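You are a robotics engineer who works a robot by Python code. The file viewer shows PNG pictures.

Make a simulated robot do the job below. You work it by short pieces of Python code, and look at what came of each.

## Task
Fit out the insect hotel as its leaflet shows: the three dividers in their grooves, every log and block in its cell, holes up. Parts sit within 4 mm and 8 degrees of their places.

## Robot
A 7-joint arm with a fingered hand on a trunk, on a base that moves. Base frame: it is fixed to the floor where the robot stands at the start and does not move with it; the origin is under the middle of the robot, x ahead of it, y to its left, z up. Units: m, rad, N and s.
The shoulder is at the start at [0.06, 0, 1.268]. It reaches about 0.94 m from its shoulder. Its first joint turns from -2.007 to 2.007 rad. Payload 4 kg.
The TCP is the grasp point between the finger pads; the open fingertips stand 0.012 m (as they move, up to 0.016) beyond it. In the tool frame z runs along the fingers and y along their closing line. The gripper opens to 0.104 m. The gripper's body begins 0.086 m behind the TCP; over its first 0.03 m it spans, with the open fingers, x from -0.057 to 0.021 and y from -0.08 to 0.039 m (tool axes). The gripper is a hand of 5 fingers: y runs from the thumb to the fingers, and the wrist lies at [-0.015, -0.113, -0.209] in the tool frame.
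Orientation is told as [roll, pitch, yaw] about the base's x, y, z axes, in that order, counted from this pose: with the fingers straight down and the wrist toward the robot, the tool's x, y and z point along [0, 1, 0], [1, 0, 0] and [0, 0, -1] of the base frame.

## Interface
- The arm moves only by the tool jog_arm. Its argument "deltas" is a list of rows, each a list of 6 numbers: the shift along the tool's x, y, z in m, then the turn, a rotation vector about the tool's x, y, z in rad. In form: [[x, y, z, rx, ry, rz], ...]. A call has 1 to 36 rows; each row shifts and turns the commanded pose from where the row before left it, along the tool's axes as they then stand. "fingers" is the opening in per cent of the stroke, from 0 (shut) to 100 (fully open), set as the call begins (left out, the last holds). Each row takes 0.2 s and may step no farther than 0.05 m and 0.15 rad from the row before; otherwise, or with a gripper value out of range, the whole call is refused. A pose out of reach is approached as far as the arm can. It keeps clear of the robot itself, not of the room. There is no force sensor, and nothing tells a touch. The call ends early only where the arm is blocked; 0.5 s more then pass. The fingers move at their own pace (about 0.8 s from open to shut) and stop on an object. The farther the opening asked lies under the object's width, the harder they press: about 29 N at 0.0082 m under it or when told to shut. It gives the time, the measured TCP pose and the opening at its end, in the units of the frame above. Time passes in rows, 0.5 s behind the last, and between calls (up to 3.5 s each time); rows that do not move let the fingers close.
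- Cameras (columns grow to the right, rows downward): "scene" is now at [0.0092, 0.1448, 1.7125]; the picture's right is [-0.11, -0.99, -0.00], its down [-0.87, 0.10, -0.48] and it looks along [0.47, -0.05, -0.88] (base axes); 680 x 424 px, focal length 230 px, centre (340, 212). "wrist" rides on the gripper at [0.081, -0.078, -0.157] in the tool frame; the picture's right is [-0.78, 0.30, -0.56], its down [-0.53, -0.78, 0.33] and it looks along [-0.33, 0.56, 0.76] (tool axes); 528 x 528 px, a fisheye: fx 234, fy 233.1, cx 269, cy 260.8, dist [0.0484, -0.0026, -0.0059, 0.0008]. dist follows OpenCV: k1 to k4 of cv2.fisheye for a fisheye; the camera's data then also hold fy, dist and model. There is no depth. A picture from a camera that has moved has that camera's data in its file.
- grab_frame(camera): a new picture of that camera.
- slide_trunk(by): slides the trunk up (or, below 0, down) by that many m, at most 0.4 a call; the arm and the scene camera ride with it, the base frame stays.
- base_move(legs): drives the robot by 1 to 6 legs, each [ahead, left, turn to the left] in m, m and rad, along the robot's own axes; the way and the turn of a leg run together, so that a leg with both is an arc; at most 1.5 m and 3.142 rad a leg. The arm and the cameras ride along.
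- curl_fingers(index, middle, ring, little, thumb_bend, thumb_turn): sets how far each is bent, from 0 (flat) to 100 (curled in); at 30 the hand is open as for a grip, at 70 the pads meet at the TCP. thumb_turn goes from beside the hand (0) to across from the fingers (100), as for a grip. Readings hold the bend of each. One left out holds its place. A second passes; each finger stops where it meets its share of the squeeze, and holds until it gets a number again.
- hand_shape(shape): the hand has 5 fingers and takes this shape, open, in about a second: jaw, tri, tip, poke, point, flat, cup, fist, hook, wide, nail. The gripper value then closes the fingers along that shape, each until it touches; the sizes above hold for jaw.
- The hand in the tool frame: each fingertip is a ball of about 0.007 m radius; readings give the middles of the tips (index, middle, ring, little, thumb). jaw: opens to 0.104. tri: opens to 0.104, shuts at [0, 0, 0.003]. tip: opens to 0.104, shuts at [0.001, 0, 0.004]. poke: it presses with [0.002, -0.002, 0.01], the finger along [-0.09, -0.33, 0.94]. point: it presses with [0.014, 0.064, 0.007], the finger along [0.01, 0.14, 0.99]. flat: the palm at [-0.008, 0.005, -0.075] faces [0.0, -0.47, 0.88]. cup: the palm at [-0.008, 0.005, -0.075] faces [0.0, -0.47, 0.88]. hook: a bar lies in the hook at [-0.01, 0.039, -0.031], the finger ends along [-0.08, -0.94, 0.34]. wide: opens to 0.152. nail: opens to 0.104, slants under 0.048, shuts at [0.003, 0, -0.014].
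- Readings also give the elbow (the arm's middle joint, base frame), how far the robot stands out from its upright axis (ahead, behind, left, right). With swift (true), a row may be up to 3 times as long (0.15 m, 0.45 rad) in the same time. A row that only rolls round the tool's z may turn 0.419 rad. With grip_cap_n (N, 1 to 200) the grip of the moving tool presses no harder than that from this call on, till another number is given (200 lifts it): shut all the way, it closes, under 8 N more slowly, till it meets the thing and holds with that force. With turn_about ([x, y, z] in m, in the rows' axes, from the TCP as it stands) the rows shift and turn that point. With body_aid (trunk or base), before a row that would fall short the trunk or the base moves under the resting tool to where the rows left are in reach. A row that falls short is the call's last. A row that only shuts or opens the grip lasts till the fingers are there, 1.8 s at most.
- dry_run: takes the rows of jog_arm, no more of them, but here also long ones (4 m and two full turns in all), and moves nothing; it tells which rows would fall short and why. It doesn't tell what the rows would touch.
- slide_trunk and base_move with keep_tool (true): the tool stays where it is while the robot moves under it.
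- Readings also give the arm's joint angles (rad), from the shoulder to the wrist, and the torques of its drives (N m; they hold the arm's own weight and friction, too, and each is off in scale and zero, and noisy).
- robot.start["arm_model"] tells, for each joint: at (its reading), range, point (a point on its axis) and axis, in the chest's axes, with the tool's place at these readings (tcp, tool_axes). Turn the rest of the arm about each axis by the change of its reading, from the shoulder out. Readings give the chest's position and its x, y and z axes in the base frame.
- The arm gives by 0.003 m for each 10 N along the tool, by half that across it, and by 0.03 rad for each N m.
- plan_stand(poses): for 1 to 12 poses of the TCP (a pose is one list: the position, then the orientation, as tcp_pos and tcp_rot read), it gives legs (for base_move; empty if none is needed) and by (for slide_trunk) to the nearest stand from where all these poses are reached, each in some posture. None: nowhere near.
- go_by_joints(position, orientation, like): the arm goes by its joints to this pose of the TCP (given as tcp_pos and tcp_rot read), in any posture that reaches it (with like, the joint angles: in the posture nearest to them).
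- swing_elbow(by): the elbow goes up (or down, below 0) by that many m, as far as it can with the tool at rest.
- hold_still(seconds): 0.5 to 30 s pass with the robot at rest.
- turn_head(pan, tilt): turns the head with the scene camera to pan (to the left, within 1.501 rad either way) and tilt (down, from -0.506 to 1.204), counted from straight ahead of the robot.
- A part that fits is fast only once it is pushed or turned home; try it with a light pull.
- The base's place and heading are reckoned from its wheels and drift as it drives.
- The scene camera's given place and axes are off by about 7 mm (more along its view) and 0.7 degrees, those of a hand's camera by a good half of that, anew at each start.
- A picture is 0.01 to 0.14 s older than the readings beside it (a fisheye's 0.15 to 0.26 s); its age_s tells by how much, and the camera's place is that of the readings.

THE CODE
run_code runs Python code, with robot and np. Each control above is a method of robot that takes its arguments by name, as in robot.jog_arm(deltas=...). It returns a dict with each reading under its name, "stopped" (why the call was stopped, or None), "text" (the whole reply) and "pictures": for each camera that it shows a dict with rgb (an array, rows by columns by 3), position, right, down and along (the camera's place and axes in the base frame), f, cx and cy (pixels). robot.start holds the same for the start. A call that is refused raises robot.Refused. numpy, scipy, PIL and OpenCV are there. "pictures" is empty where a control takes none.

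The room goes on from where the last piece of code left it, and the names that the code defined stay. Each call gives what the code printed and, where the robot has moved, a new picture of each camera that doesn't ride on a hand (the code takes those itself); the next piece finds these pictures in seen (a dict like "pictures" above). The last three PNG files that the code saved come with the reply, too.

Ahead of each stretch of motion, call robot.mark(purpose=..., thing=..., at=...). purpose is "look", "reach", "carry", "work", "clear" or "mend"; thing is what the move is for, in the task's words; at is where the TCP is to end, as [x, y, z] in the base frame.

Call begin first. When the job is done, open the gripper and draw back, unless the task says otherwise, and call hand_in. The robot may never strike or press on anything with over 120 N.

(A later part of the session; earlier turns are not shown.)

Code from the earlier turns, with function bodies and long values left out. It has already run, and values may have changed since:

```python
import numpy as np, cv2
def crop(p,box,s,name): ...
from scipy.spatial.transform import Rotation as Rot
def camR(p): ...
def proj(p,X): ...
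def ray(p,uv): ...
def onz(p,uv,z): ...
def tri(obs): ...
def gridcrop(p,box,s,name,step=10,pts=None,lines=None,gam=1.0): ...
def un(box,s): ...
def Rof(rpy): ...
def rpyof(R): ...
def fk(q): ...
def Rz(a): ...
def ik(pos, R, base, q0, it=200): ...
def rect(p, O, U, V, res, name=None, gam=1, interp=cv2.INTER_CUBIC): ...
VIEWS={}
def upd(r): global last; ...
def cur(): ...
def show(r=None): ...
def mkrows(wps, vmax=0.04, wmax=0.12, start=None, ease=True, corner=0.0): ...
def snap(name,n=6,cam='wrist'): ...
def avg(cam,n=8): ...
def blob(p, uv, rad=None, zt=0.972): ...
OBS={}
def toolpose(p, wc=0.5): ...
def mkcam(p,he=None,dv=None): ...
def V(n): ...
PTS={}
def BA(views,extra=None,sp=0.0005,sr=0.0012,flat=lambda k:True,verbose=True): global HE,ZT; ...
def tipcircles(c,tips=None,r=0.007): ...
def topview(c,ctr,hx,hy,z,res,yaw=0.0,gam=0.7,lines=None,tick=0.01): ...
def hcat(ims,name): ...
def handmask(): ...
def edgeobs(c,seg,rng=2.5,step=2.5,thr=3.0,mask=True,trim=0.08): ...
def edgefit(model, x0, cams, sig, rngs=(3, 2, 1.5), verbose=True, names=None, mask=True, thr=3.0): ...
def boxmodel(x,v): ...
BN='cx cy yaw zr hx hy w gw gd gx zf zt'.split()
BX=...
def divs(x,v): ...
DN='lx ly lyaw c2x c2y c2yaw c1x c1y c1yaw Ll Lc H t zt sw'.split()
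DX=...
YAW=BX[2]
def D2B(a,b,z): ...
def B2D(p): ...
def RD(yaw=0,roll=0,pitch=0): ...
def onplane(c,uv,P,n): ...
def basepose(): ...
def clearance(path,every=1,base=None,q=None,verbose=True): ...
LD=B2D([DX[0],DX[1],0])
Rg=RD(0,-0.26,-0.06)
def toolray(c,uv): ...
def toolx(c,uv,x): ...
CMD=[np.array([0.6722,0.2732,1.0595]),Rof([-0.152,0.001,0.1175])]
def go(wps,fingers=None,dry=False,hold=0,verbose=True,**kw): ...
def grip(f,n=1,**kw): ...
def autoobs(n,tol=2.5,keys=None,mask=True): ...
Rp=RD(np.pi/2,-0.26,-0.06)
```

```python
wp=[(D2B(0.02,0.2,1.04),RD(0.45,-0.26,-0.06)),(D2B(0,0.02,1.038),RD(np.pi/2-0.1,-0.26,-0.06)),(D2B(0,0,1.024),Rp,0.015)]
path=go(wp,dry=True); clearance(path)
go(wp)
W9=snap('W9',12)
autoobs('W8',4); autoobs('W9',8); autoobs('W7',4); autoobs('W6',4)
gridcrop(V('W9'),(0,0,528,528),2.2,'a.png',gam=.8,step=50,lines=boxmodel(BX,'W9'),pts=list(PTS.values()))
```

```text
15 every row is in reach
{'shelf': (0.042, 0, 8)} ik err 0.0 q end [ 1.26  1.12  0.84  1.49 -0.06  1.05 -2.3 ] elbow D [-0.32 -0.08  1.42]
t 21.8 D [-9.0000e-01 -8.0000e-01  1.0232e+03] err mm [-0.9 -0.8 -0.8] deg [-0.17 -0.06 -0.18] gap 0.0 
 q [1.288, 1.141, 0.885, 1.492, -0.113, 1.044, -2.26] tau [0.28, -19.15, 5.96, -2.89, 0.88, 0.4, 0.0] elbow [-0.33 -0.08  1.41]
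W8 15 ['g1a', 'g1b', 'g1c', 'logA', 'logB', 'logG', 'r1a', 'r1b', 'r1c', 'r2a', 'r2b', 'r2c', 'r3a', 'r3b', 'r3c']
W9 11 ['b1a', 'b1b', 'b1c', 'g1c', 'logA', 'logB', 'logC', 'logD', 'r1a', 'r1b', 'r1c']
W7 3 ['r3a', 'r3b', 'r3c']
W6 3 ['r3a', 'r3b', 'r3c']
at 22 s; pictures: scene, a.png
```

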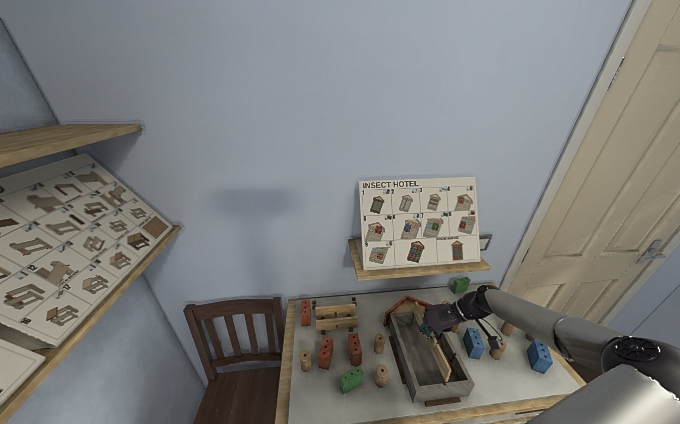

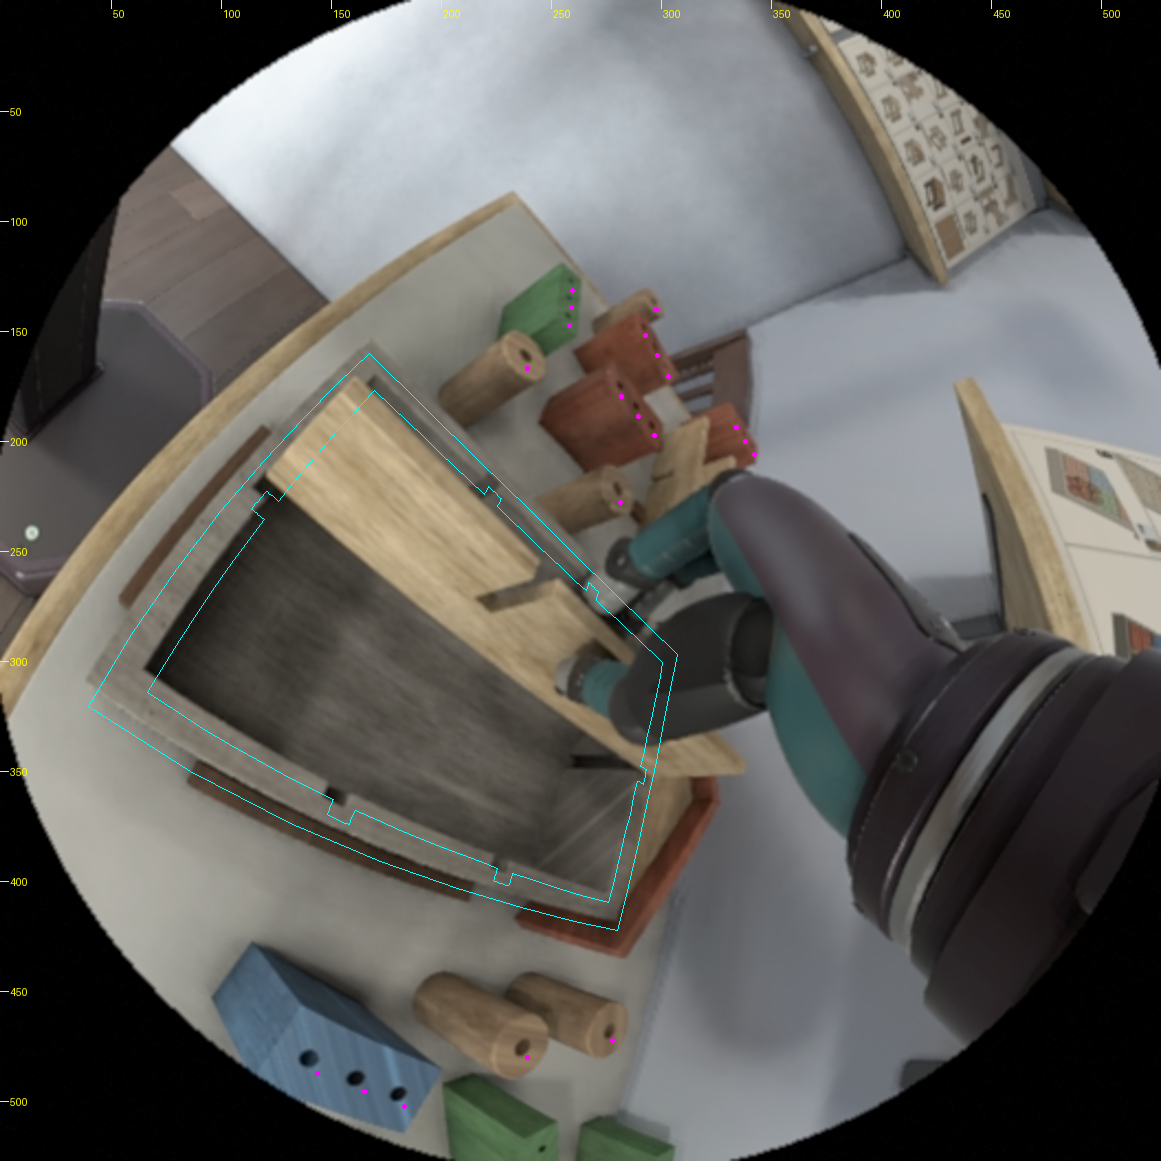

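```python
A=un((0,0),2.2)
for k in list(OBS):
    if k[0] in('W9','W6','W7'): OBS.pop(k)
for k,xy in {'b1c':(308,1058),'b1b':(355,1078),'b1a':(398,1094),'logD':(522,1048),'logC':(609,1032),'logB':(525,355),'logA':(618,490),'r1c':(620,386),'r1b':(637,406),'r1a':(653,425)}.items():
    b=blob(V('W9'),A(*xy),zt=ZT); print(k,(b-A(*xy)).round(1),end=';'); OBS[('W9',k)]=b
OBS[('W5','r3b')]=blob(V('W5'),A(185,593),zt=ZT)
BA(['W2','W3','W4','W5','W8','W9'])
print({k:(B2D(X)*1e3).round(1).tolist() for k,X in PTS.items()})
```

```text
b1c [-0.   0.6];b1b [0.3 0.5];b1a [0.1 0.3];logD [0.2 0.1];logC [0.1 0.4];logB [0.5 0.4];logA [-0.  -0.3];r1c [ 0.4 -0. ];r1b [-0.4  0.2];r1a [-0.4  0.2];HE mm [ 0.06 -5.69  0.45] deg [-0.1  -0.11  0.5 ] sd [0.8  0.83 2.47] [0.08 0.06 0.11] zt 0.9673 0.0023
W2 rms px 0.08 max 0.18 [-0.6 -0.3  0.3] [ 0.02  0.01 -0.02]
W3 rms px 0.05 max 0.13 [ 1.   0.3 -0.1] [ 0.   -0.01 -0.01]
W4 rms px 0.06 max 0.17 [0.1 0.3 0.2] [-0.03 -0.01  0.02]
W5 rms px 0.05 max 0.07 [-0.7 -0.2 -0.2] [-0.01 -0.    0.02]
W8 rms px 0.06 max 0.14 [ 0.2 -0.1  0.3] [ 0.03 -0.02 -0.03]
W9 rms px 0.11 max 0.36 [ 0.1 -0.  -0.5] [-0.02 -0.01  0.  ]
{'b1a': [21.1, -191.1, 967.3], 'b1b': [0.2, -185.3, 967.3], 'b1c': [-21.3, -179.5, 967.3], 'g1a': [-76.3, 292.3, 967.3], 'g1b': [-69.0, 271.6, 967.3], 'g1c': [-61.8, 251.0, 967.3], 'logA': [34.1, 154.3, 967.3], 'logB': [-68.9, 175.2, 967.4], 'logC': [146.4, -157.0, 967.3], 'logD': [81.8, -165.2, 967.3], 'logE': [-30.6, -259.2, 967.3], 'logG': [4.3, 416.9, 967.3], 'r1a': [47.8, 246.5, 967.3], 'r1b': [25.9, 245.3, 967.3], 'r1c': [4.3, 244.6, 967.4], 'r2a': [45.4, 340.1, 967.3], 'r2b': [24.7, 346.8, 967.3], 'r2c': [3.8, 353.5, 967.3], 'r3a': [215.8, 420.1, 967.3], 'r3b': [194.1, 420.3, 967.3], 'r3c': [171.9, 420.2, 967.3]}
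at 22 s; pictures: none, as the robot has not moved
```

```python
x0=BX.copy(); x0[0]-=0.0055; x0[1]-=0.0003
def boxmodel9(x,v):
    S=boxmodel(x,v)
    if v=='W9':
        S=[s for s in S if (B2D((s[0]+s[1])/2)[1]<0.002) or B2D((s[0]+s[1])/2)[1]>0.085]
    return S
BX=edgefit(boxmodel9,x0,{n:V(n) for n in('W2','W3','W4','W8','W9')},[.01,.01,.05,.01,.005,.005,.005,.003,.003,.003,.01,.01],names=BN,rngs=(2,1.5,1.2))
YAW=BX[2]; O_D=np.array([BX[0],BX[1],0])
print('CMD D',B2D(CMD[0]))
gridcrop(V('W9'),(100,160,230,290),9,'a.png',gam=.7,lines=boxmodel(BX,'W9'))
gridcrop(V('W9'),(250,310,350,400),11,'b.png',gam=.7,lines=boxmodel(BX,'W9'))
S9=avg('scene',10); gridcrop(S9,(385,300,485,410),9,'c.png',gam=.7)
```

```text
cx=0.6424(0.0) cy=0.0122(0.0) yaw=0.1096(0.2) zr=0.9671(0.0) hx=0.1183(0.0) hy=0.0776(0.0) w=0.0141(0.0) gw=0.0092(0.1) gd=0.0060(0.1) gx=0.0409(0.1) zf=0.9091(0.1) zt=0.8979(0.2)
{'W2': (395, 0.34), 'W3': (399, 0.25), 'W4': (346, 0.16), 'W8': (317, 0.15), 'W9': (418, 0.19)}
CMD D [4.88265425e-03 2.96973046e-04 1.02400000e+00]
at 22 s; pictures: a.png, b.png, c.png
```

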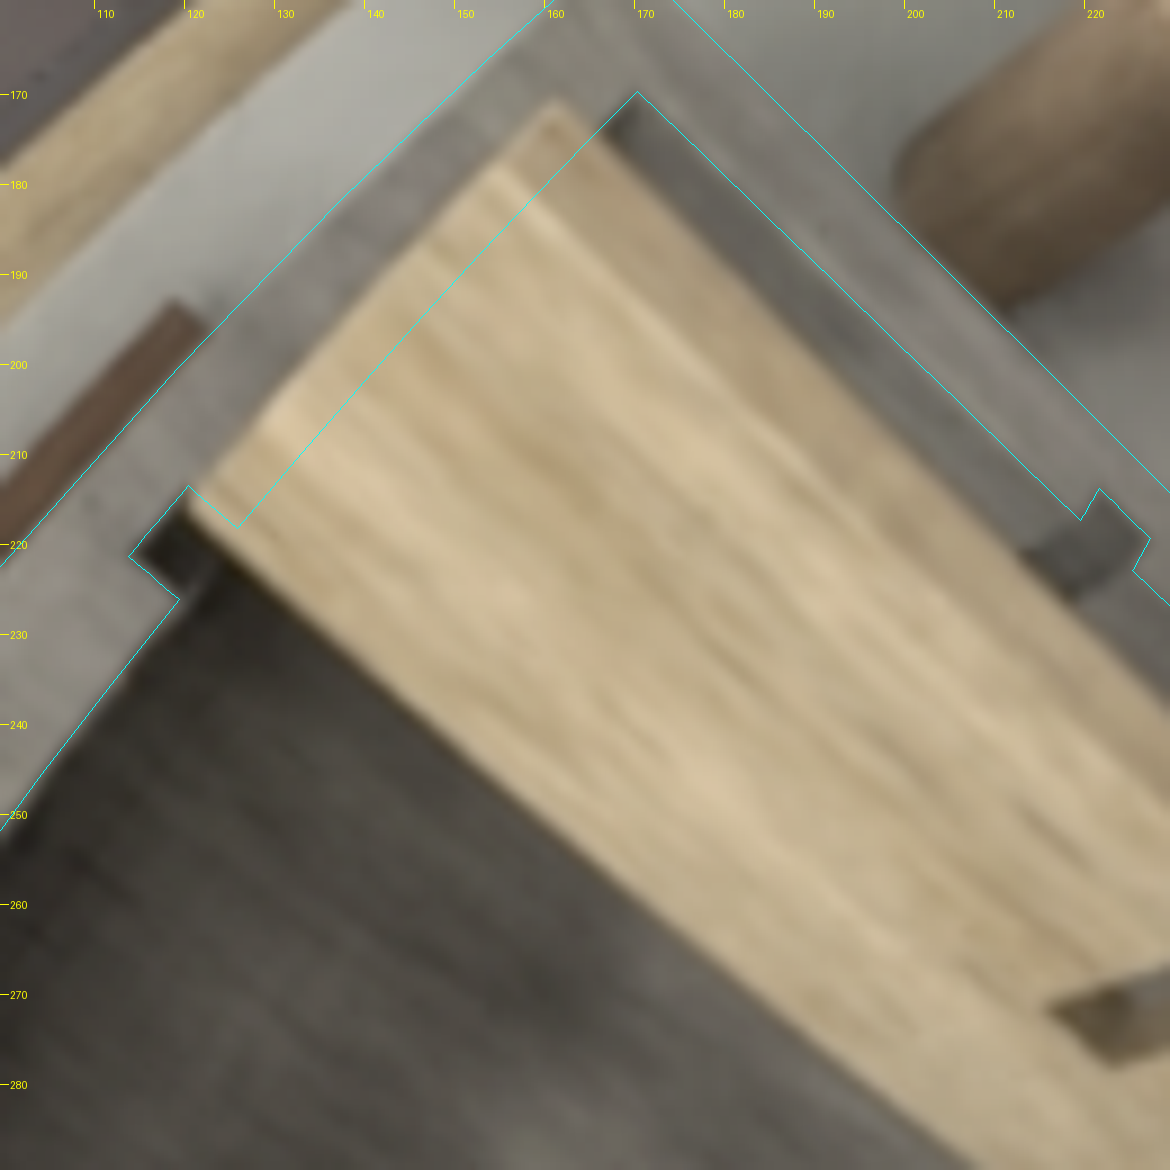

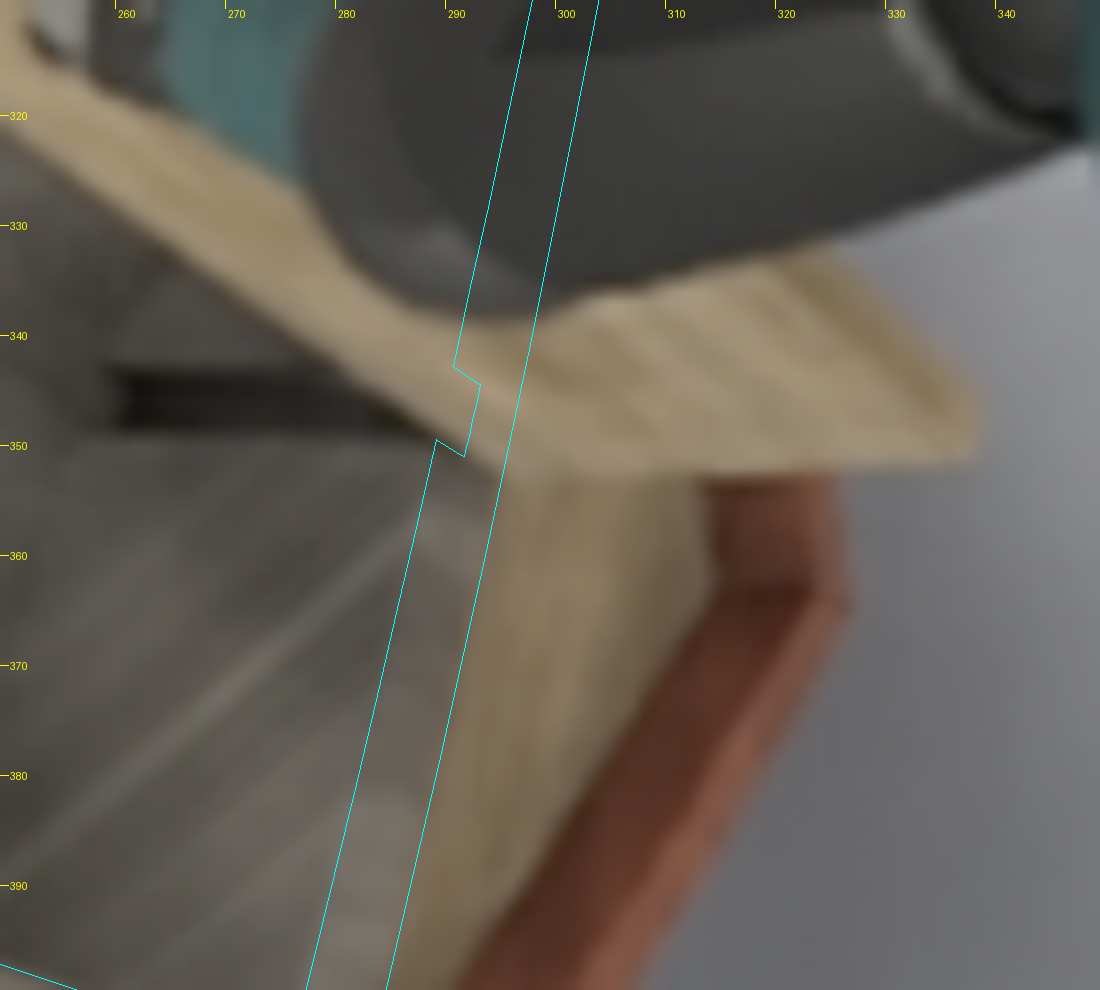

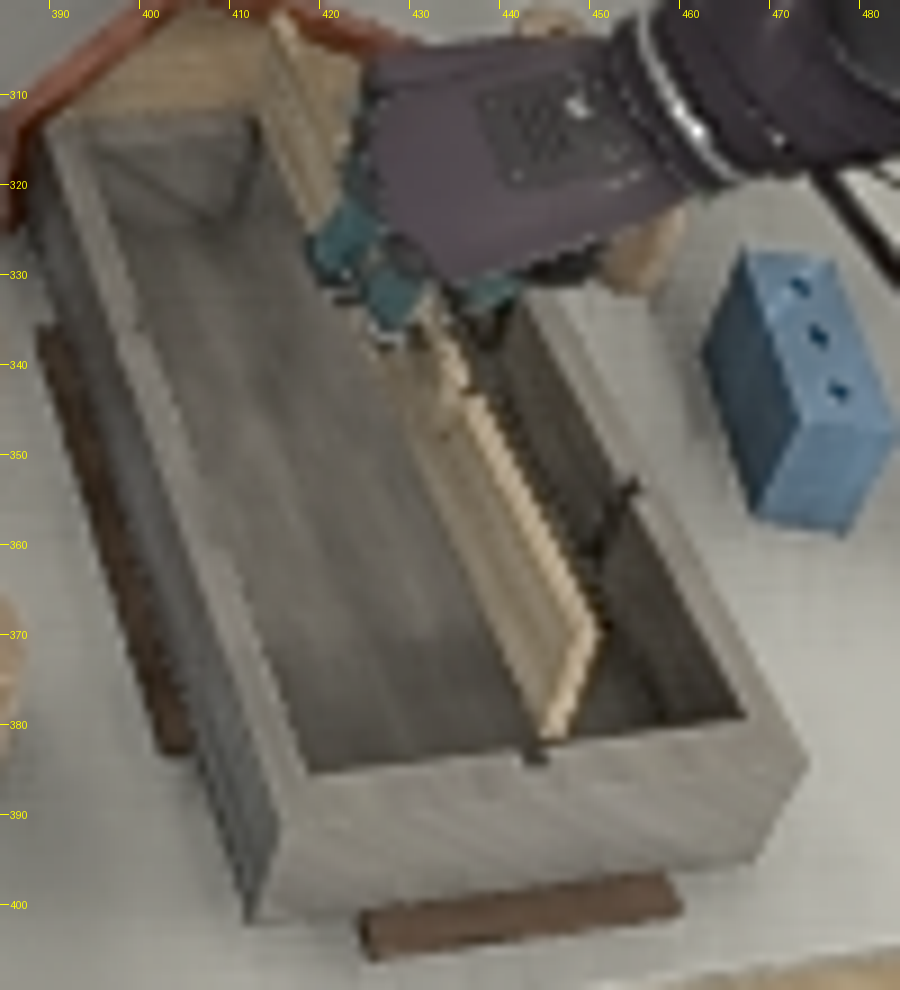

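```python
for n in ('W6','W7'): autoobs(n,3)
BA(['W2','W3','W4','W5','W6','W7','W8','W9'],verbose=False)
def cuboid_edges(c,P,R,half,sil_only=False,skip=None):
    # visible edges of a cuboid with centre P, axes R, half sizes
    o=R.T@(c['position']-P); S=[]
    for ax in range(3):
        i,j=[k for k in range(3) if k!=ax]
        for si in(-1,1):
            for sj in(-1,1):
                vi=si*o[i]>half[i]; vj=sj*o[j]>half[j]
                if not(vi or vj) or (sil_only and vi and vj): continue
                a=np.zeros(3); a[i]=si*half[i]; a[j]=sj*half[j]; b=a.copy(); a[ax]=-half[ax]; b[ax]=half[ax]
                if skip and skip(ax,a,b): continue
                S.append((ax,np.sign(a),np.sign(b)))
    return S
def cub_segs(E,P,R,half): return [[P+R@(a*half),P+R@(b*half)] for ax,a,b in E]
cams={n:V(n) for n in('W3','W4','W5','W6')}
def dparts(x):
    Ll,Lc,H,t,zt=x[9:14]
    return [(D2B(x[3*i],x[3*i+1],zt+H/2),RD0(x[3*i+2]),np.array([t/2,L/2,H/2])) for i,L in enumerate((Ll,Lc,Lc))]
RD0=lambda y:Rz(YAW+y)
x0=np.array([0.259,0.298,0,0.1995,0.298,0,0.1398,0.298,0,0.247,0.166,0.0575,0.008,0.898])
EE={v:[cuboid_edges(c,*p) for p in dparts(x0)] for v,c in cams.items()}
def divs2(x,v): return [s for E,p in zip(EE[v],dparts(x)) for s in cub_segs(E,*p)]
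DX2=edgefit(divs2,x0,cams,[.003,.003,.02]*3+[.003,.003,.002,.001,.0003],names=DN,rngs=(2,1.5,1.2))
gridcrop(V('W6'),(60,150,360,480),3.8,'a.png',gam=.7,lines=divs2(DX2,'W6'))
```

```text
W6 3 ['r3a', 'r3b', 'r3c']
W7 3 ['r3a', 'r3b', 'r3c']
lx=0.2599(0.0) ly=0.2986(0.1) lyaw=0.0017(0.5) c2x=0.2002(0.0) c2y=0.2988(0.1) c2yaw=0.0019(0.4) c1x=0.1405(0.0) c1y=0.2983(0.1) c1yaw=-0.0009(0.3) Ll=0.2459(0.2) Lc=0.1648(0.1) H=0.0558(0.1) t=0.0078(0.0) zt=0.8990(0.1)
{'W3': (429, 0.35), 'W4': (485, 0.26), 'W5': (659, 0.27), 'W6': (713, 0.29)}
at 22 s; pictures: a.png
```

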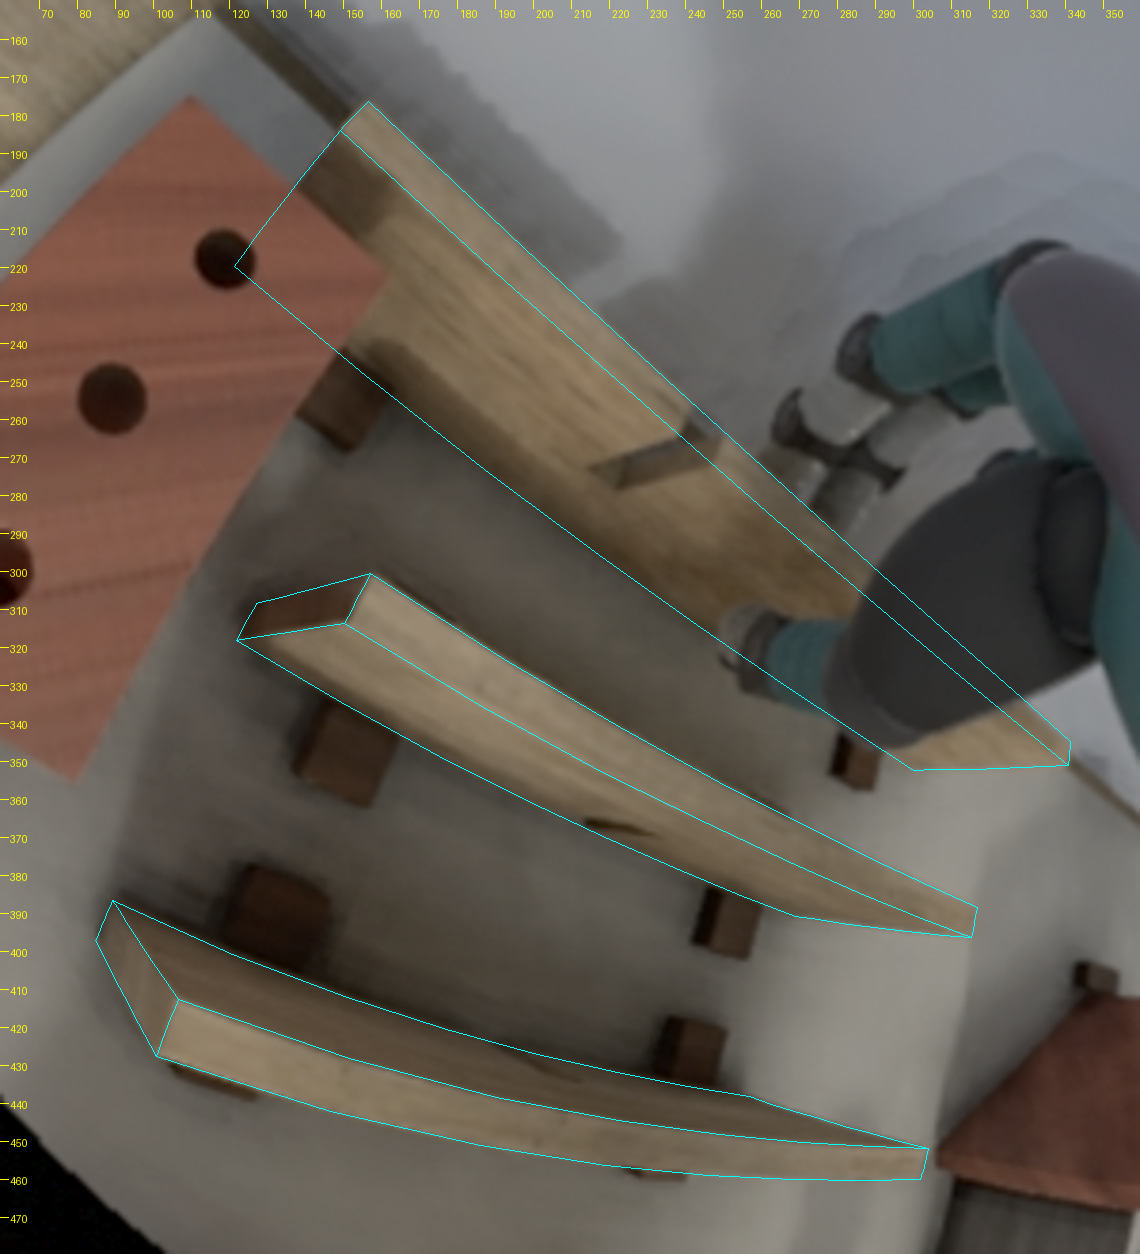

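```python
LONG=np.array([0.0078,0.2459,0.0558])/2; CROSS=np.array([0.0078,0.1648,0.0558])/2
def fitheld(views,P0,R0,half,sigp=(0.004,0.004,0.004),sigr=0.05,rngs=(4,2.5,1.5,1.2),skip=None,extra=None,mask=True,verbose=True,thr=3.0):
    # P0,R0 in the tool frame
    cams={n:V(n) for n in views}
    def pose(x,v):
        c=cams[v]; return c['tt']+c['RR']@(P0+x[:3]),c['RR']@R0@Rot.from_rotvec(x[3:6]).as_matrix()
    E={v:cuboid_edges(cams[v],*pose(np.zeros(6),v),half,skip=skip) for v in views}
    def model(x,v):
        P,R=pose(x,v); S=cub_segs(E[v],P,R,half)
        if extra: S+=[[P+R@np.array(a),P+R@np.array(b)] for a,b in extra]
        return S
    x=edgefit(model,np.zeros(6),cams,list(sigp)+list(np.ones(3)*sigr),rngs=rngs,names='x y z rx ry rz'.split(),mask=mask,verbose=verbose,thr=thr)
    return P0+x[:3],R0@Rot.from_rotvec(x[3:6]).as_matrix(),lambda v:model(x,v)
def intool(c,P,R): return c['RR'].T@(P-c['tt']),c['RR'].T@R
def report(c,Pt,Rt,half,Rgoal):
    P=c['tt']+c['RR']@Pt; R=c['RR']@Rt
    print('centre D',(B2D(P)*1e3).round(2),'rot err deg (a,b,z)',np.degrees(Rot.from_matrix(R@Rgoal.T).as_rotvec()@Rz(YAW)).round(2))
    for s in(-1,1): print('  end',s,'bottom',(B2D(P+R@[0,s*half[1],-half[2]])*1e3).round(2),'top',(B2D(P+R@[0,s*half[1],half[2]])*1e3).round(2))
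    return P,R
P,R,_=dparts(DX2)[0]; Pt,Rt=intool(V('W6'),P,R); print(Pt)
Pt,Rt,mod=fitheld(['W8','W9'],Pt,Rt,LONG,rngs=(6,4,2.5,1.5,1.2)); print(Pt)
report(V('W9'),Pt,Rt,LONG,RD0(np.pi/2))
Pt9,Rt9,mod=fitheld(['W9'],Pt,Rt,LONG,rngs=(2.5,1.5,1.2)); print(Pt9)
report(V('W9'),Pt9,Rt9,LONG,RD0(np.pi/2))
print('tcp D',B2D(V('W9')['tt']))
gridcrop(V('W9'),(100,150,360,380),5,'a.png',gam=.7,lines=mod('W9'))
```

```text
[ 0.0050817  -0.00192819  0.01537182]
x=0.0009(0.1) y=-0.0004(0.2) z=-0.0013(0.3) rx=0.0354(2.0) ry=0.0458(2.9) rz=-0.0048(1.7)
{'W8': (169, 0.67), 'W9': (180, 0.2)}
[ 0.00599247 -0.00235411  0.01405999]
centre D [   1.26   -1.85 1008.18] rot err deg (a,b,z) [-3.04  1.94 -0.47]
  end -1 bottom [123.19  -4.44 976.2 ] top [ 125.09   -1.49 1031.89]
  end 1 bottom [-122.56   -2.2   984.46] top [-1.20660e+02  7.50000e-01  1.04015e+03]
x=0.0004(0.1) y=0.0008(0.2) z=0.0011(0.4) rx=-0.0077(2.6) ry=0.0134(3.3) rz=-0.0079(2.2)
{'W9': (179, 0.2)}
[ 0.00643852 -0.00151345  0.01517548]
centre D [ 1.12000e+00 -9.40000e-01  1.00703e+03] rot err deg (a,b,z) [-3.81  1.48 -0.9 ]
  end -1 bottom [123.28  -4.82 976.09] top [ 124.75   -1.12 1031.74]
  end 1 bottom [-1.2251e+02 -7.6000e-01  9.8232e+02] top [-121.04    2.94 1037.98]
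tcp D [ 3.42797514e-03 -3.52476451e-04  1.02341513e+00]
at 22 s; pictures: a.png
```

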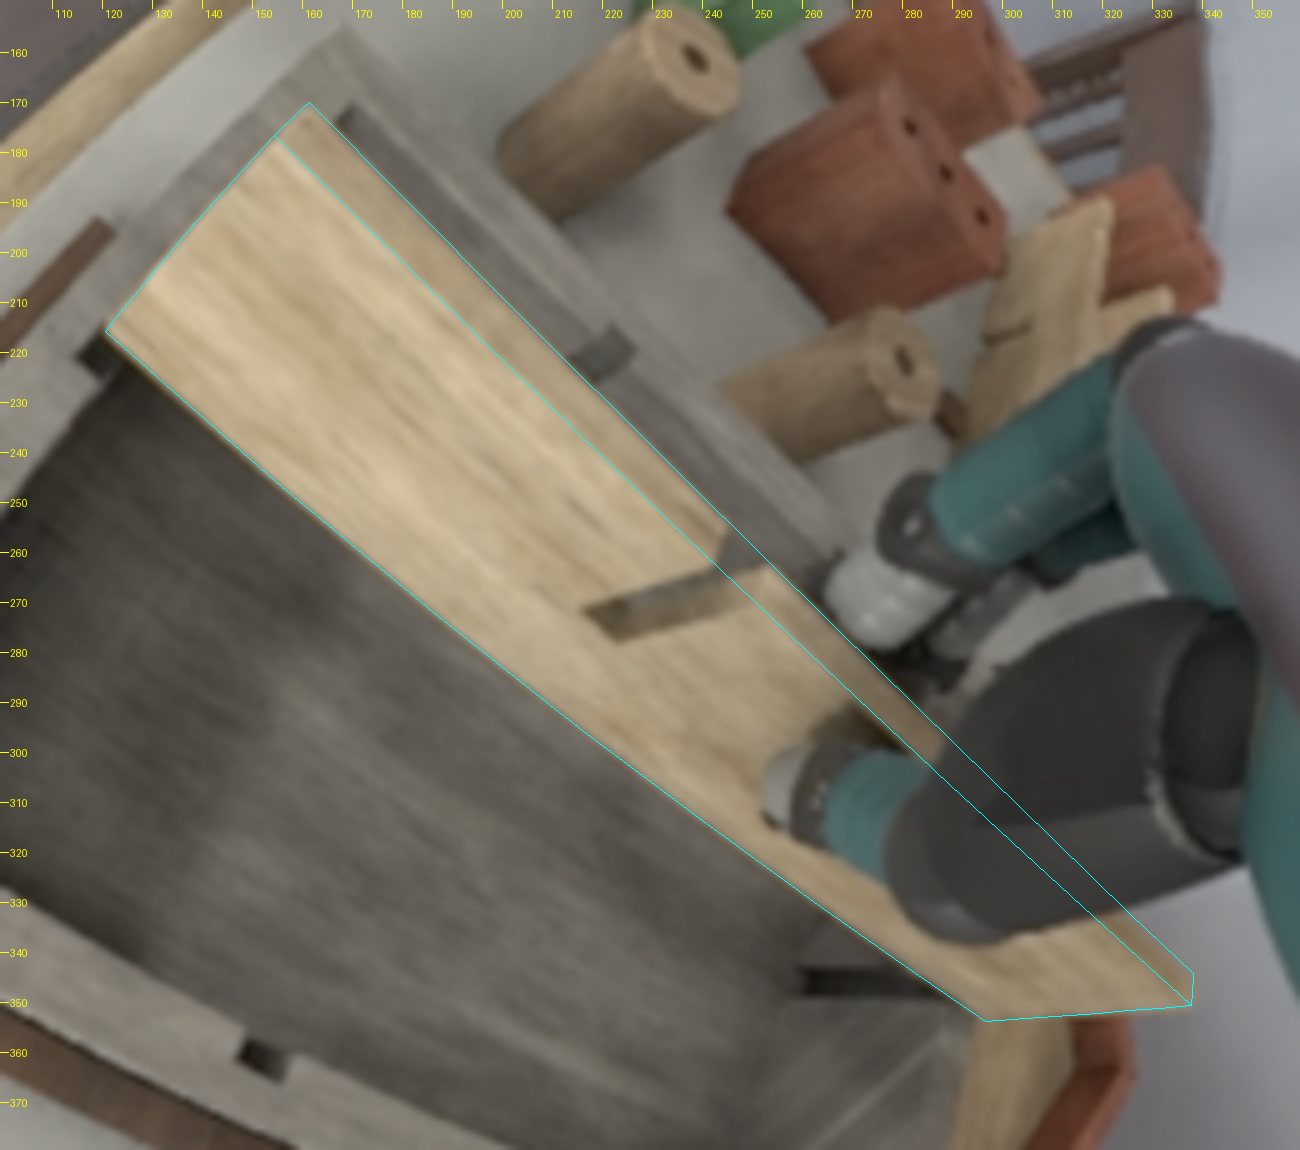

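```python
def movecam(c,x,about):
    # camera that sees the unmoved world as c sees the world moved by x about 'about'
    R=Rot.from_rotvec(x[3:]).as_matrix(); q=dict(c)
    q['position']=R.T@(c['position']-about-x[:3])+about
    q['right'],q['down'],q['along']=[R.T@np.array(c[k]) for k in('right','down','along')]
    if 'tt' in c: q['tt']=R.T@(c['tt']-about-x[:3])+about; q['RR']=R.T@c['RR']
    return q
def localize(c,segs,sp=0.004,sr=0.01,rngs=(3,2,1.5,1.2),about=None,verbose=True,mask=True):
    about=c['position'] if about is None else about; S=np.array(segs,float)
    def model(x,v): return (S-about)@Rot.from_rotvec(x[3:]).as_matrix().T+about+x[:3]
    x=edgefit(model,np.zeros(6),{'c':c},[sp]*3+[sr]*3,rngs=rngs,names='x y z rx ry rz'.split(),verbose=verbose,mask=mask)
    return movecam(c,x,about)
def partsegs(c,parts):
    return [s for p in parts for s in cub_segs(cuboid_edges(c,*p),*p)]
# blocks: size from the close views
def blockpose(k):
    a,b,c_=[PTS[k+s] for s in 'abc']; d=a-c_; return (a+b+c_)/3,np.arctan2(d[1],d[0])
cams={n:V(n) for n in('W3','W4','W8','W5')}
def bparts(x):
    L,W,H,Wg,zt=x; out=[]
    for k in('r1','r2','r3','g1'):
        P,y=blockpose(k); out.append((np.array([P[0],P[1],zt-H/2]),Rz(y),np.array([L,Wg if k[0]=='g' else W,H])/2))
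    return out
x0=np.array([0.071,0.035,0.069,0.023,ZT]); EE={v:[cuboid_edges(c,*p) for p in bparts(x0)] for v,c in cams.items()}
BD=edgefit(lambda x,v:[s for E,p in zip(EE[v],bparts(x)) for s in cub_segs(E,*p)],x0,cams,[.003]*5,names='L W H Wg zt'.split(),rngs=(2,1.5,1.2))
gridcrop(V('W8'),(20,280,300,500),4.5,'b.png',gam=.7,lines=partsegs(V('W8'),bparts(BD)))
hx,hy,w_=BX[4],BX[5],BX[6]
outer=(D2B(0,0,(BX[3]+BX[11])/2),RD0(0),np.array([hx+w_,hy+w_,(BX[3]-BX[11])/2]))
segs=boxmodel(BX,'S')+partsegs(S9,bparts(BD)+dparts(DX2)[1:])+[s for s in partsegs(S9,[outer]) if min(s[0][2],s[1][2])<0.95 and max(B2D(s[0])[0],B2D(s[1])[0])<0]
S9c=localize(S9,segs,sp=0.008,sr=0.015,rngs=(4,3,2,1.5,1))
gridcrop(S9c,(290,290,490,410),6.5,'a.png',gam=.7,lines=segs+mod('W9'))
```

```text
L=0.0719(0.0) W=0.0356(0.0) H=0.0687(0.1) Wg=0.0232(0.1) zt=0.9675(0.0)
{'W3': (347, 0.17), 'W4': (463, 0.17), 'W8': (517, 0.22), 'W5': (213, 0.37)}
x=-0.0025(1.4) y=0.0086(1.5) z=0.0085(1.1) rx=0.0020(1.5) ry=-0.0089(1.7) rz=-0.0029(0.8)
{'c': (468, 0.17)}
at 22 s; pictures: b.png, a.png
```

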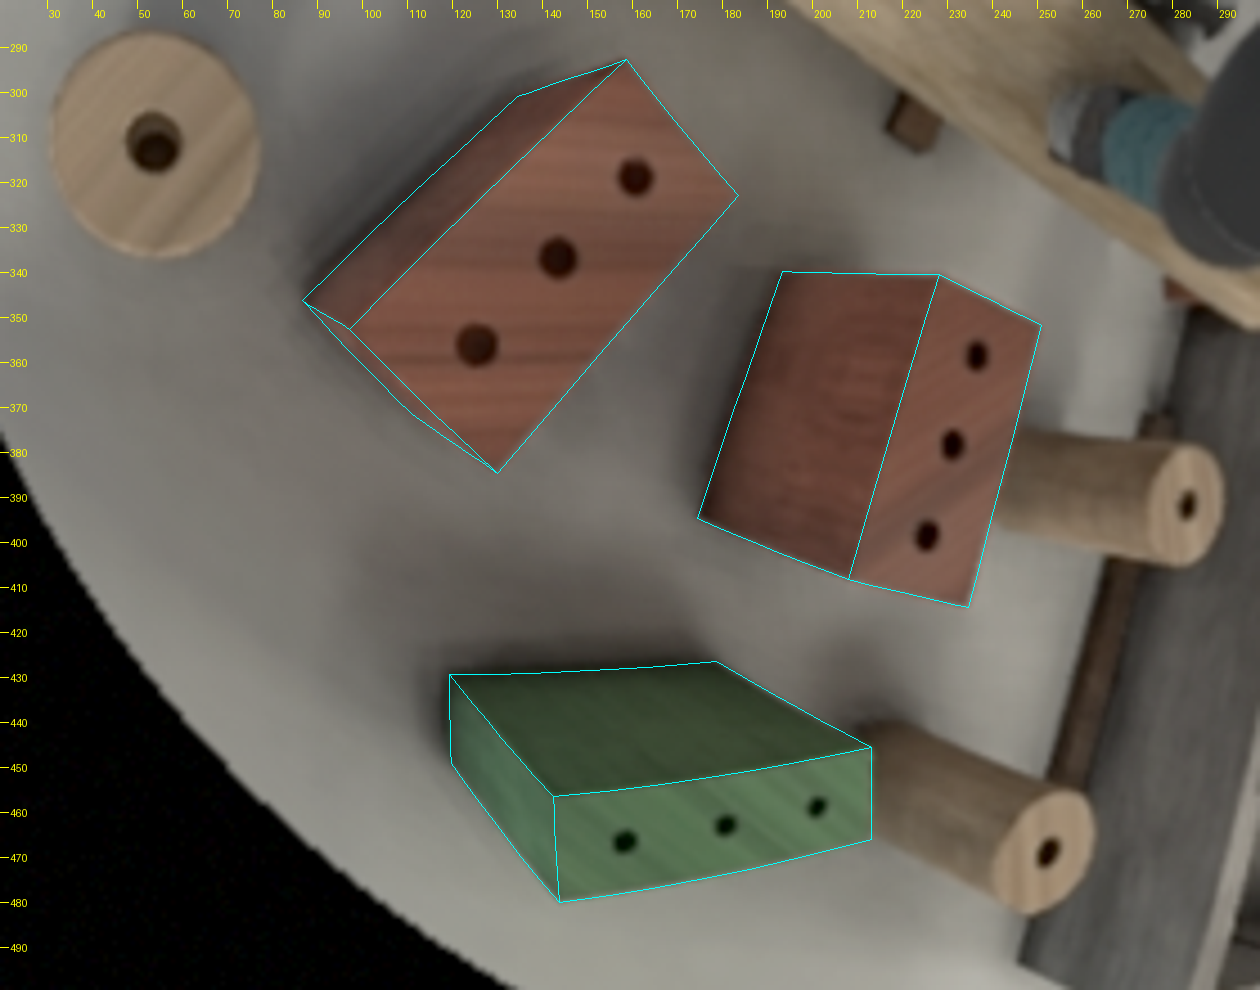

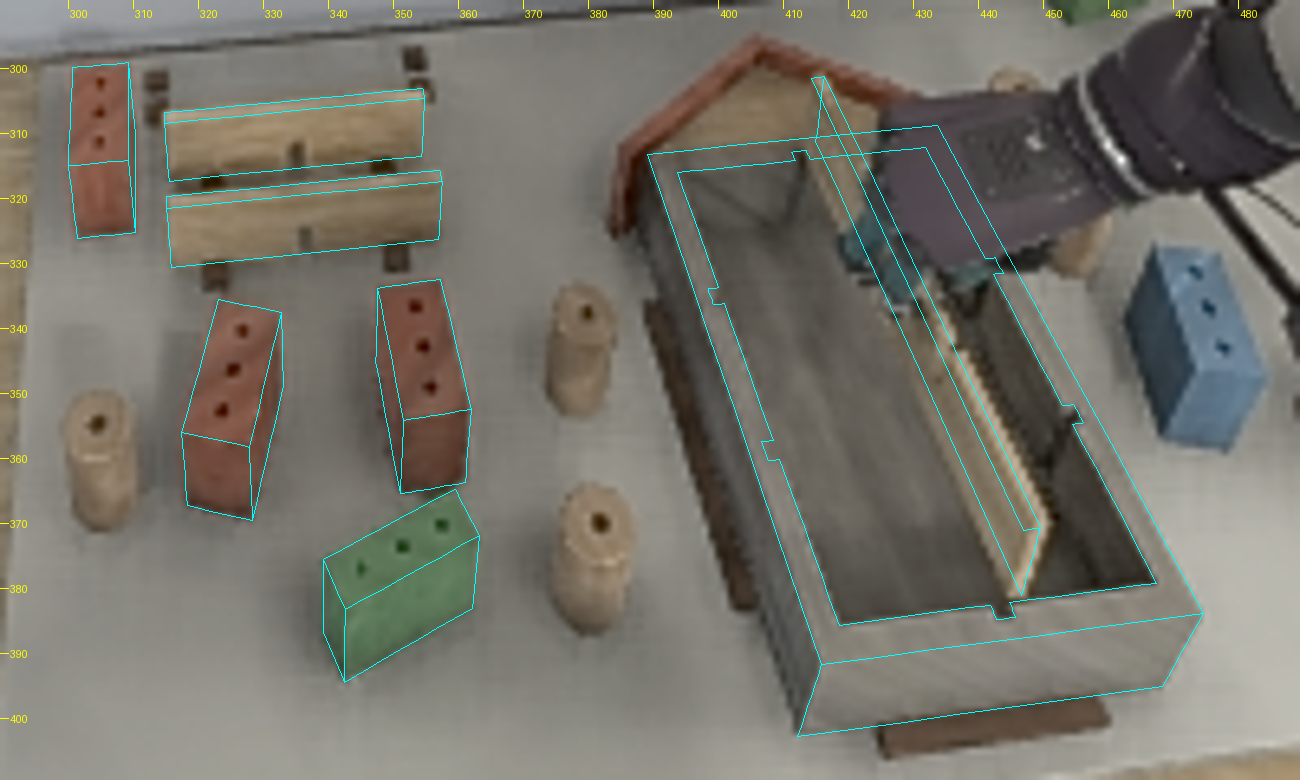

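```python
def fitobj(cams,P0,R0,half,sigp=0.004,sigr=0.05,rngs=(2.5,1.5,1.2),skip=None,extra=None,mask=True,verbose=True,thr=3.0,dims=0.0003):
    def pose(x): return P0+Rz(YAW)@x[:3],Rz(YAW)@Rot.from_rotvec(x[3:6]).as_matrix()@Rz(-YAW)@R0,half+x[6:9]
    E={v:cuboid_edges(c,P0,R0,half,skip=(lambda ax,a,b,v=v:skip(v,ax,a,b)) if skip else None) for v,c in cams.items()}
    def model(x,v):
        P,R,h=pose(x); S=cub_segs(E[v],P,R,h)
        if extra: S+=[[P+R@np.array(a),P+R@np.array(b)] for a,b in extra(v,h)]
        return S
    x=edgefit(model,np.zeros(9),cams,list(np.ones(3)*sigp)+list(np.ones(3)*sigr)+list(np.ones(3)*dims),rngs=rngs,names='a b z ra rb rz h0 h1 h2'.split(),mask=mask,verbose=verbose,thr=thr)
    P,R,h=pose(x); return P,R,lambda v:model(x,v)
def rep(P,R,half,Rgoal):
    print('centre D',(B2D(P)*1e3).round(2),'rot err deg (a,b,z)',np.degrees(Rot.from_matrix(R@Rgoal.T).as_rotvec()@Rz(YAW)).round(2))
    for s in(-1,1): print('  end',s,'bottom',(B2D(P+R@[0,s*half[1],-half[2]])*1e3).round(2).tolist(),'top',(B2D(P+R@[0,s*half[1],half[2]])*1e3).round(2).tolist())
c9=V('W9'); c9=localize(c9,boxmodel9(BX,'W9'),sp=0.001,sr=0.002,rngs=(1.5,1.2))
P=c9['tt']+c9['RR']@Pt; R=c9['RR']@Rt
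P,R,mod=fitobj({'W':c9,'S':S9c},P,R,LONG,rngs=(3,2,1.5,1.2)); rep(P,R,LONG,RD0(np.pi/2)); print(intool(c9,P,R)[0])
gridcrop(S9c,(400,290,470,400),10,'a.png',gam=.7,lines=mod('S'))
gridcrop(c9,(100,150,360,380),5,'b.png',gam=.7,lines=mod('W'))
```

```text
x=-0.0003(0.2) y=-0.0003(0.2) z=-0.0005(0.2) rx=0.0035(1.2) ry=-0.0006(0.9) rz=-0.0028(0.3)
{'c': (418, 0.12)}
a=-0.0001(0.2) b=-0.0005(0.1) z=0.0002(0.2) ra=0.0257(3.5) rb=0.0036(1.4) rz=-0.0003(0.9) h0=-0.0004(0.0) h1=0.0000(0.2) h2=0.0012(0.2)
{'W': (180, 0.08), 'S': (108, 0.24)}
centre D [   1.13   -2.15 1008.45] rot err deg (a,b,z) [-1.76  2.2  -0.3 ]
  end -1 bottom [122.92, -3.72, 975.88] top [125.06, -2.01, 1031.61]
  end 1 bottom [-122.8, -2.29, 985.29] top [-120.65, -0.58, 1041.02]
[ 0.00603199 -0.00280418  0.01377747]
at 22 s; pictures: a.png, b.png
```

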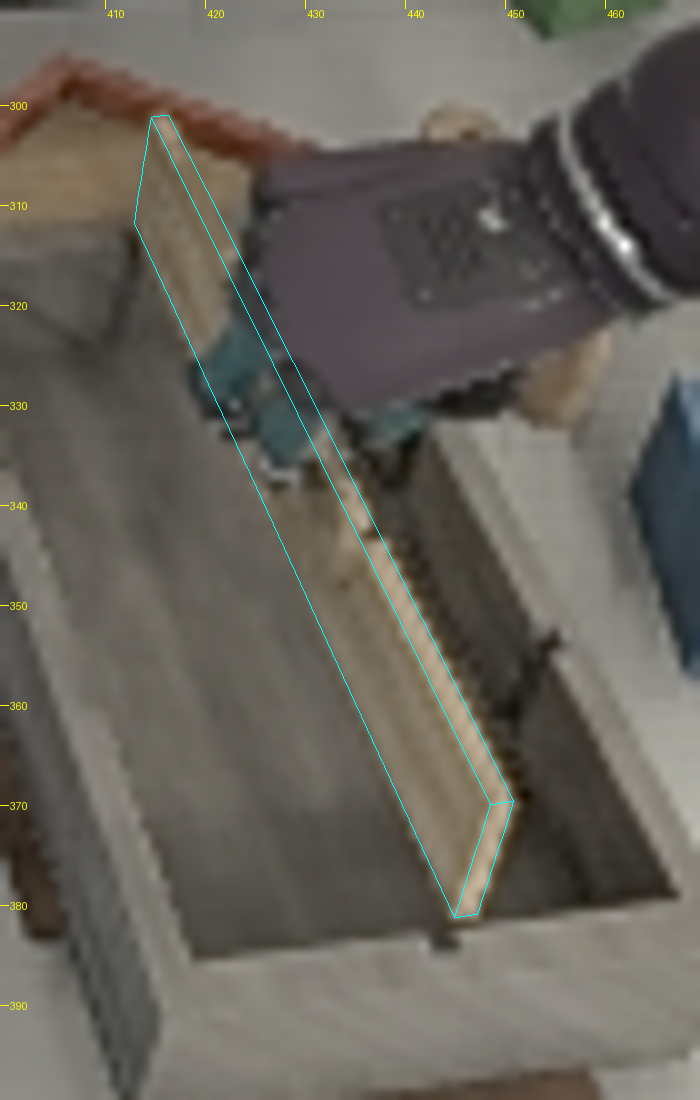

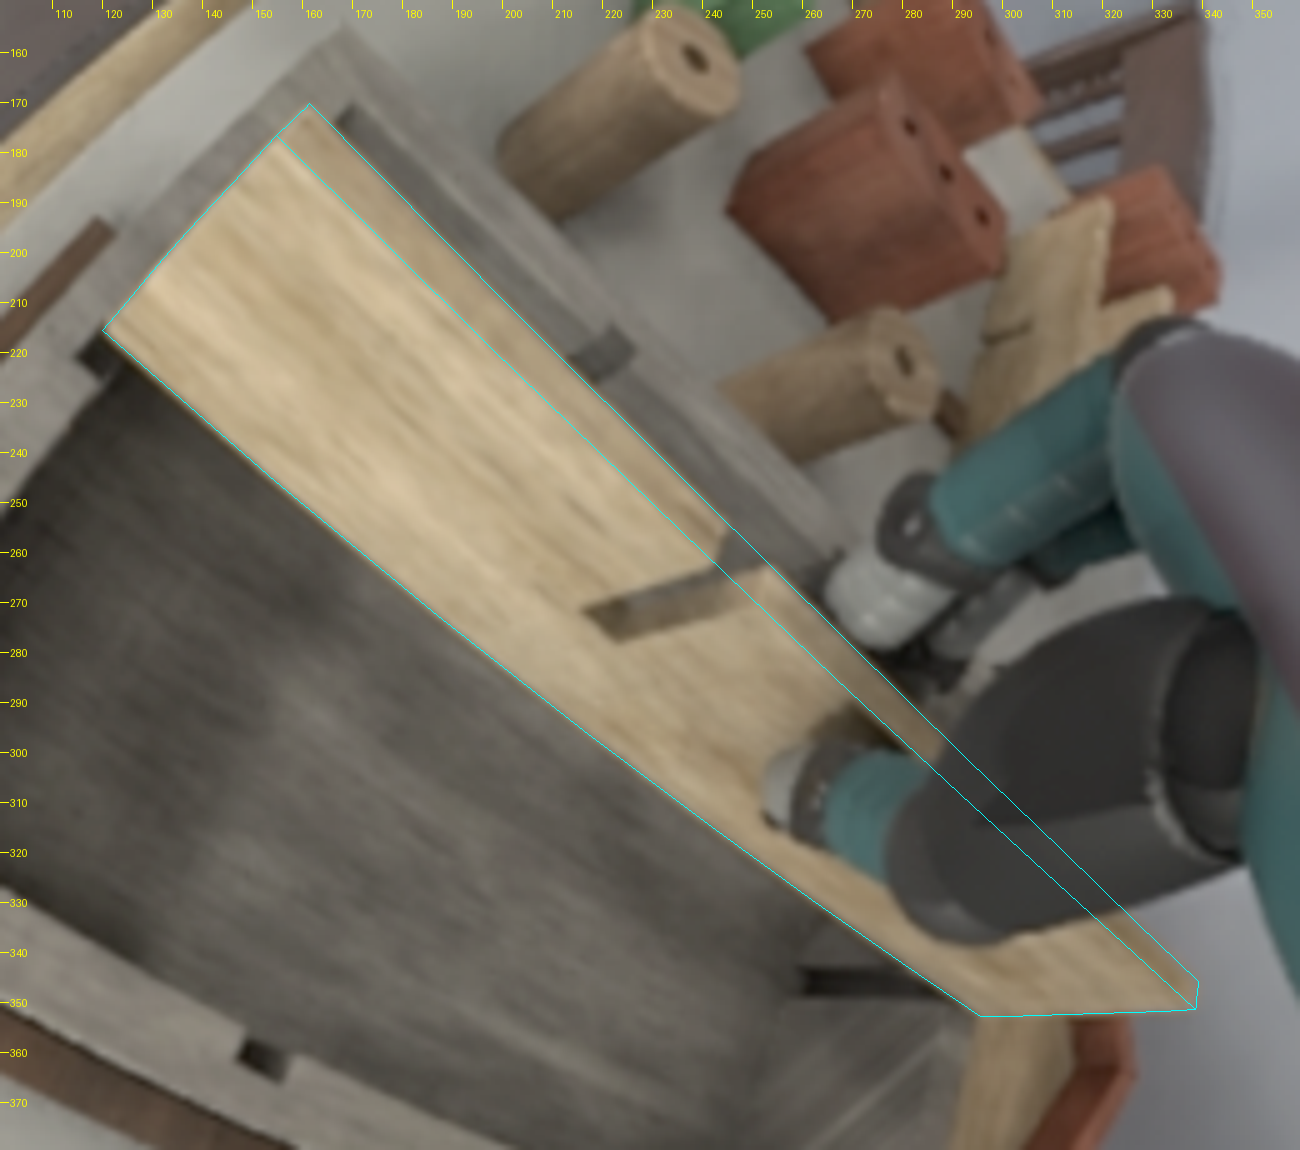

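```python
LONG=np.array([0.0076,0.2461,0.058])/2; CROSS=np.array([0.0076,0.165,0.058])/2; ZR=BX[3]; ZF=BX[10]
def RDv(deg): return Rz(YAW)@Rot.from_rotvec(np.radians(deg)).as_matrix()@Rz(-YAW)
def target(P,R,Pd,Rd,c):
    # command that brings the held thing from (P,R) to (Pd,Rd); c: camera with the true tool pose
    dR=Rd@R.T; t=Pd+dR@(c['tt']-P)
    return (CMD[0]+t-c['tt'],dR@CMD[1])
Rd=RDv([0,1.0,0])@RD0(np.pi/2); Pd=D2B(0.1232,0,ZR+0.0015)-Rd@[0,-LONG[1],-LONG[2]]
Ph,Rh=intool(c9,P,R)
go([target(P,R,Pd,Rd,c9)],vmax=0.004,wmax=0.02)
SC=S9c
def scene(n=8):
    s=avg('scene',n); q=dict(SC); q['rgb']=s['rgb']; return q
def look(name,segf=None,n=10):
    snap(name,n); c=V(name)
    return localize(c,segf(c),sp=0.0012,sr=0.002,rngs=(2.5,1.5,1.2),about=c['tt'])
c=look('W10',lambda c:boxmodel9(BX,'W9')); s=scene()
P,R,mod=fitobj({'W':c,'S':s},c['tt']+c['RR']@Ph,c['RR']@Rh,LONG); rep(P,R,LONG,RD0(np.pi/2)); print(intool(c,P,R)[0])
hcat([gridcrop(c,(100,190,160,250),11,'t.png',gam=.6,lines=mod('W')+boxmodel(BX,'W9')),gridcrop(c,(265,320,325,380),11,'t.png',gam=.6,lines=mod('W')+boxmodel(BX,'W9'))],'a.png')
hcat([gridcrop(c,(100,190,160,250),11,'t.png',gam=.6),gridcrop(c,(265,320,325,380),11,'t.png',gam=.6)],'b.png')
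```

```text
t 23.0 D [   4.     1.5 1016.3] err mm [-0.1 -0.5  0.9] deg [-0.1  -0.16 -0.05] gap 0.0 
 q [1.302, 1.178, 0.892, 1.489, -0.108, 1.044, -2.295] tau [-0.03, -18.56, 6.25, -2.96, 0.97, 0.29, -0.04] elbow [-0.33 -0.09  1.4 ]
x=0.0009(0.1) y=-0.0007(0.1) z=0.0003(0.1) rx=0.0040(1.2) ry=-0.0009(0.8) rz=-0.0047(0.3)
{'c': (439, 0.2)}
a=-0.0000(0.2) b=0.0003(0.1) z=-0.0005(0.2) ra=0.0068(3.2) rb=0.0027(1.3) rz=-0.0168(1.0) h0=-0.0004(0.0) h1=0.0002(0.2) h2=0.0002(0.1)
{'W': (182, 0.09), 'S': (109, 0.22)}
centre D [8.50000e-01 7.90000e-01 1.00007e+03] rot err deg (a,b,z) [ 0.38  1.07 -0.78]
  end -1 bottom [123.33, -0.68, 968.77] top [124.41, -1.08, 1026.76]
  end 1 bottom [-122.7, 2.66, 973.37] top [-121.62, 2.26, 1031.36]
[ 0.00622514 -0.00252451  0.014291  ]
at 23 s; pictures: scene, a.png, t.png, b.png
```

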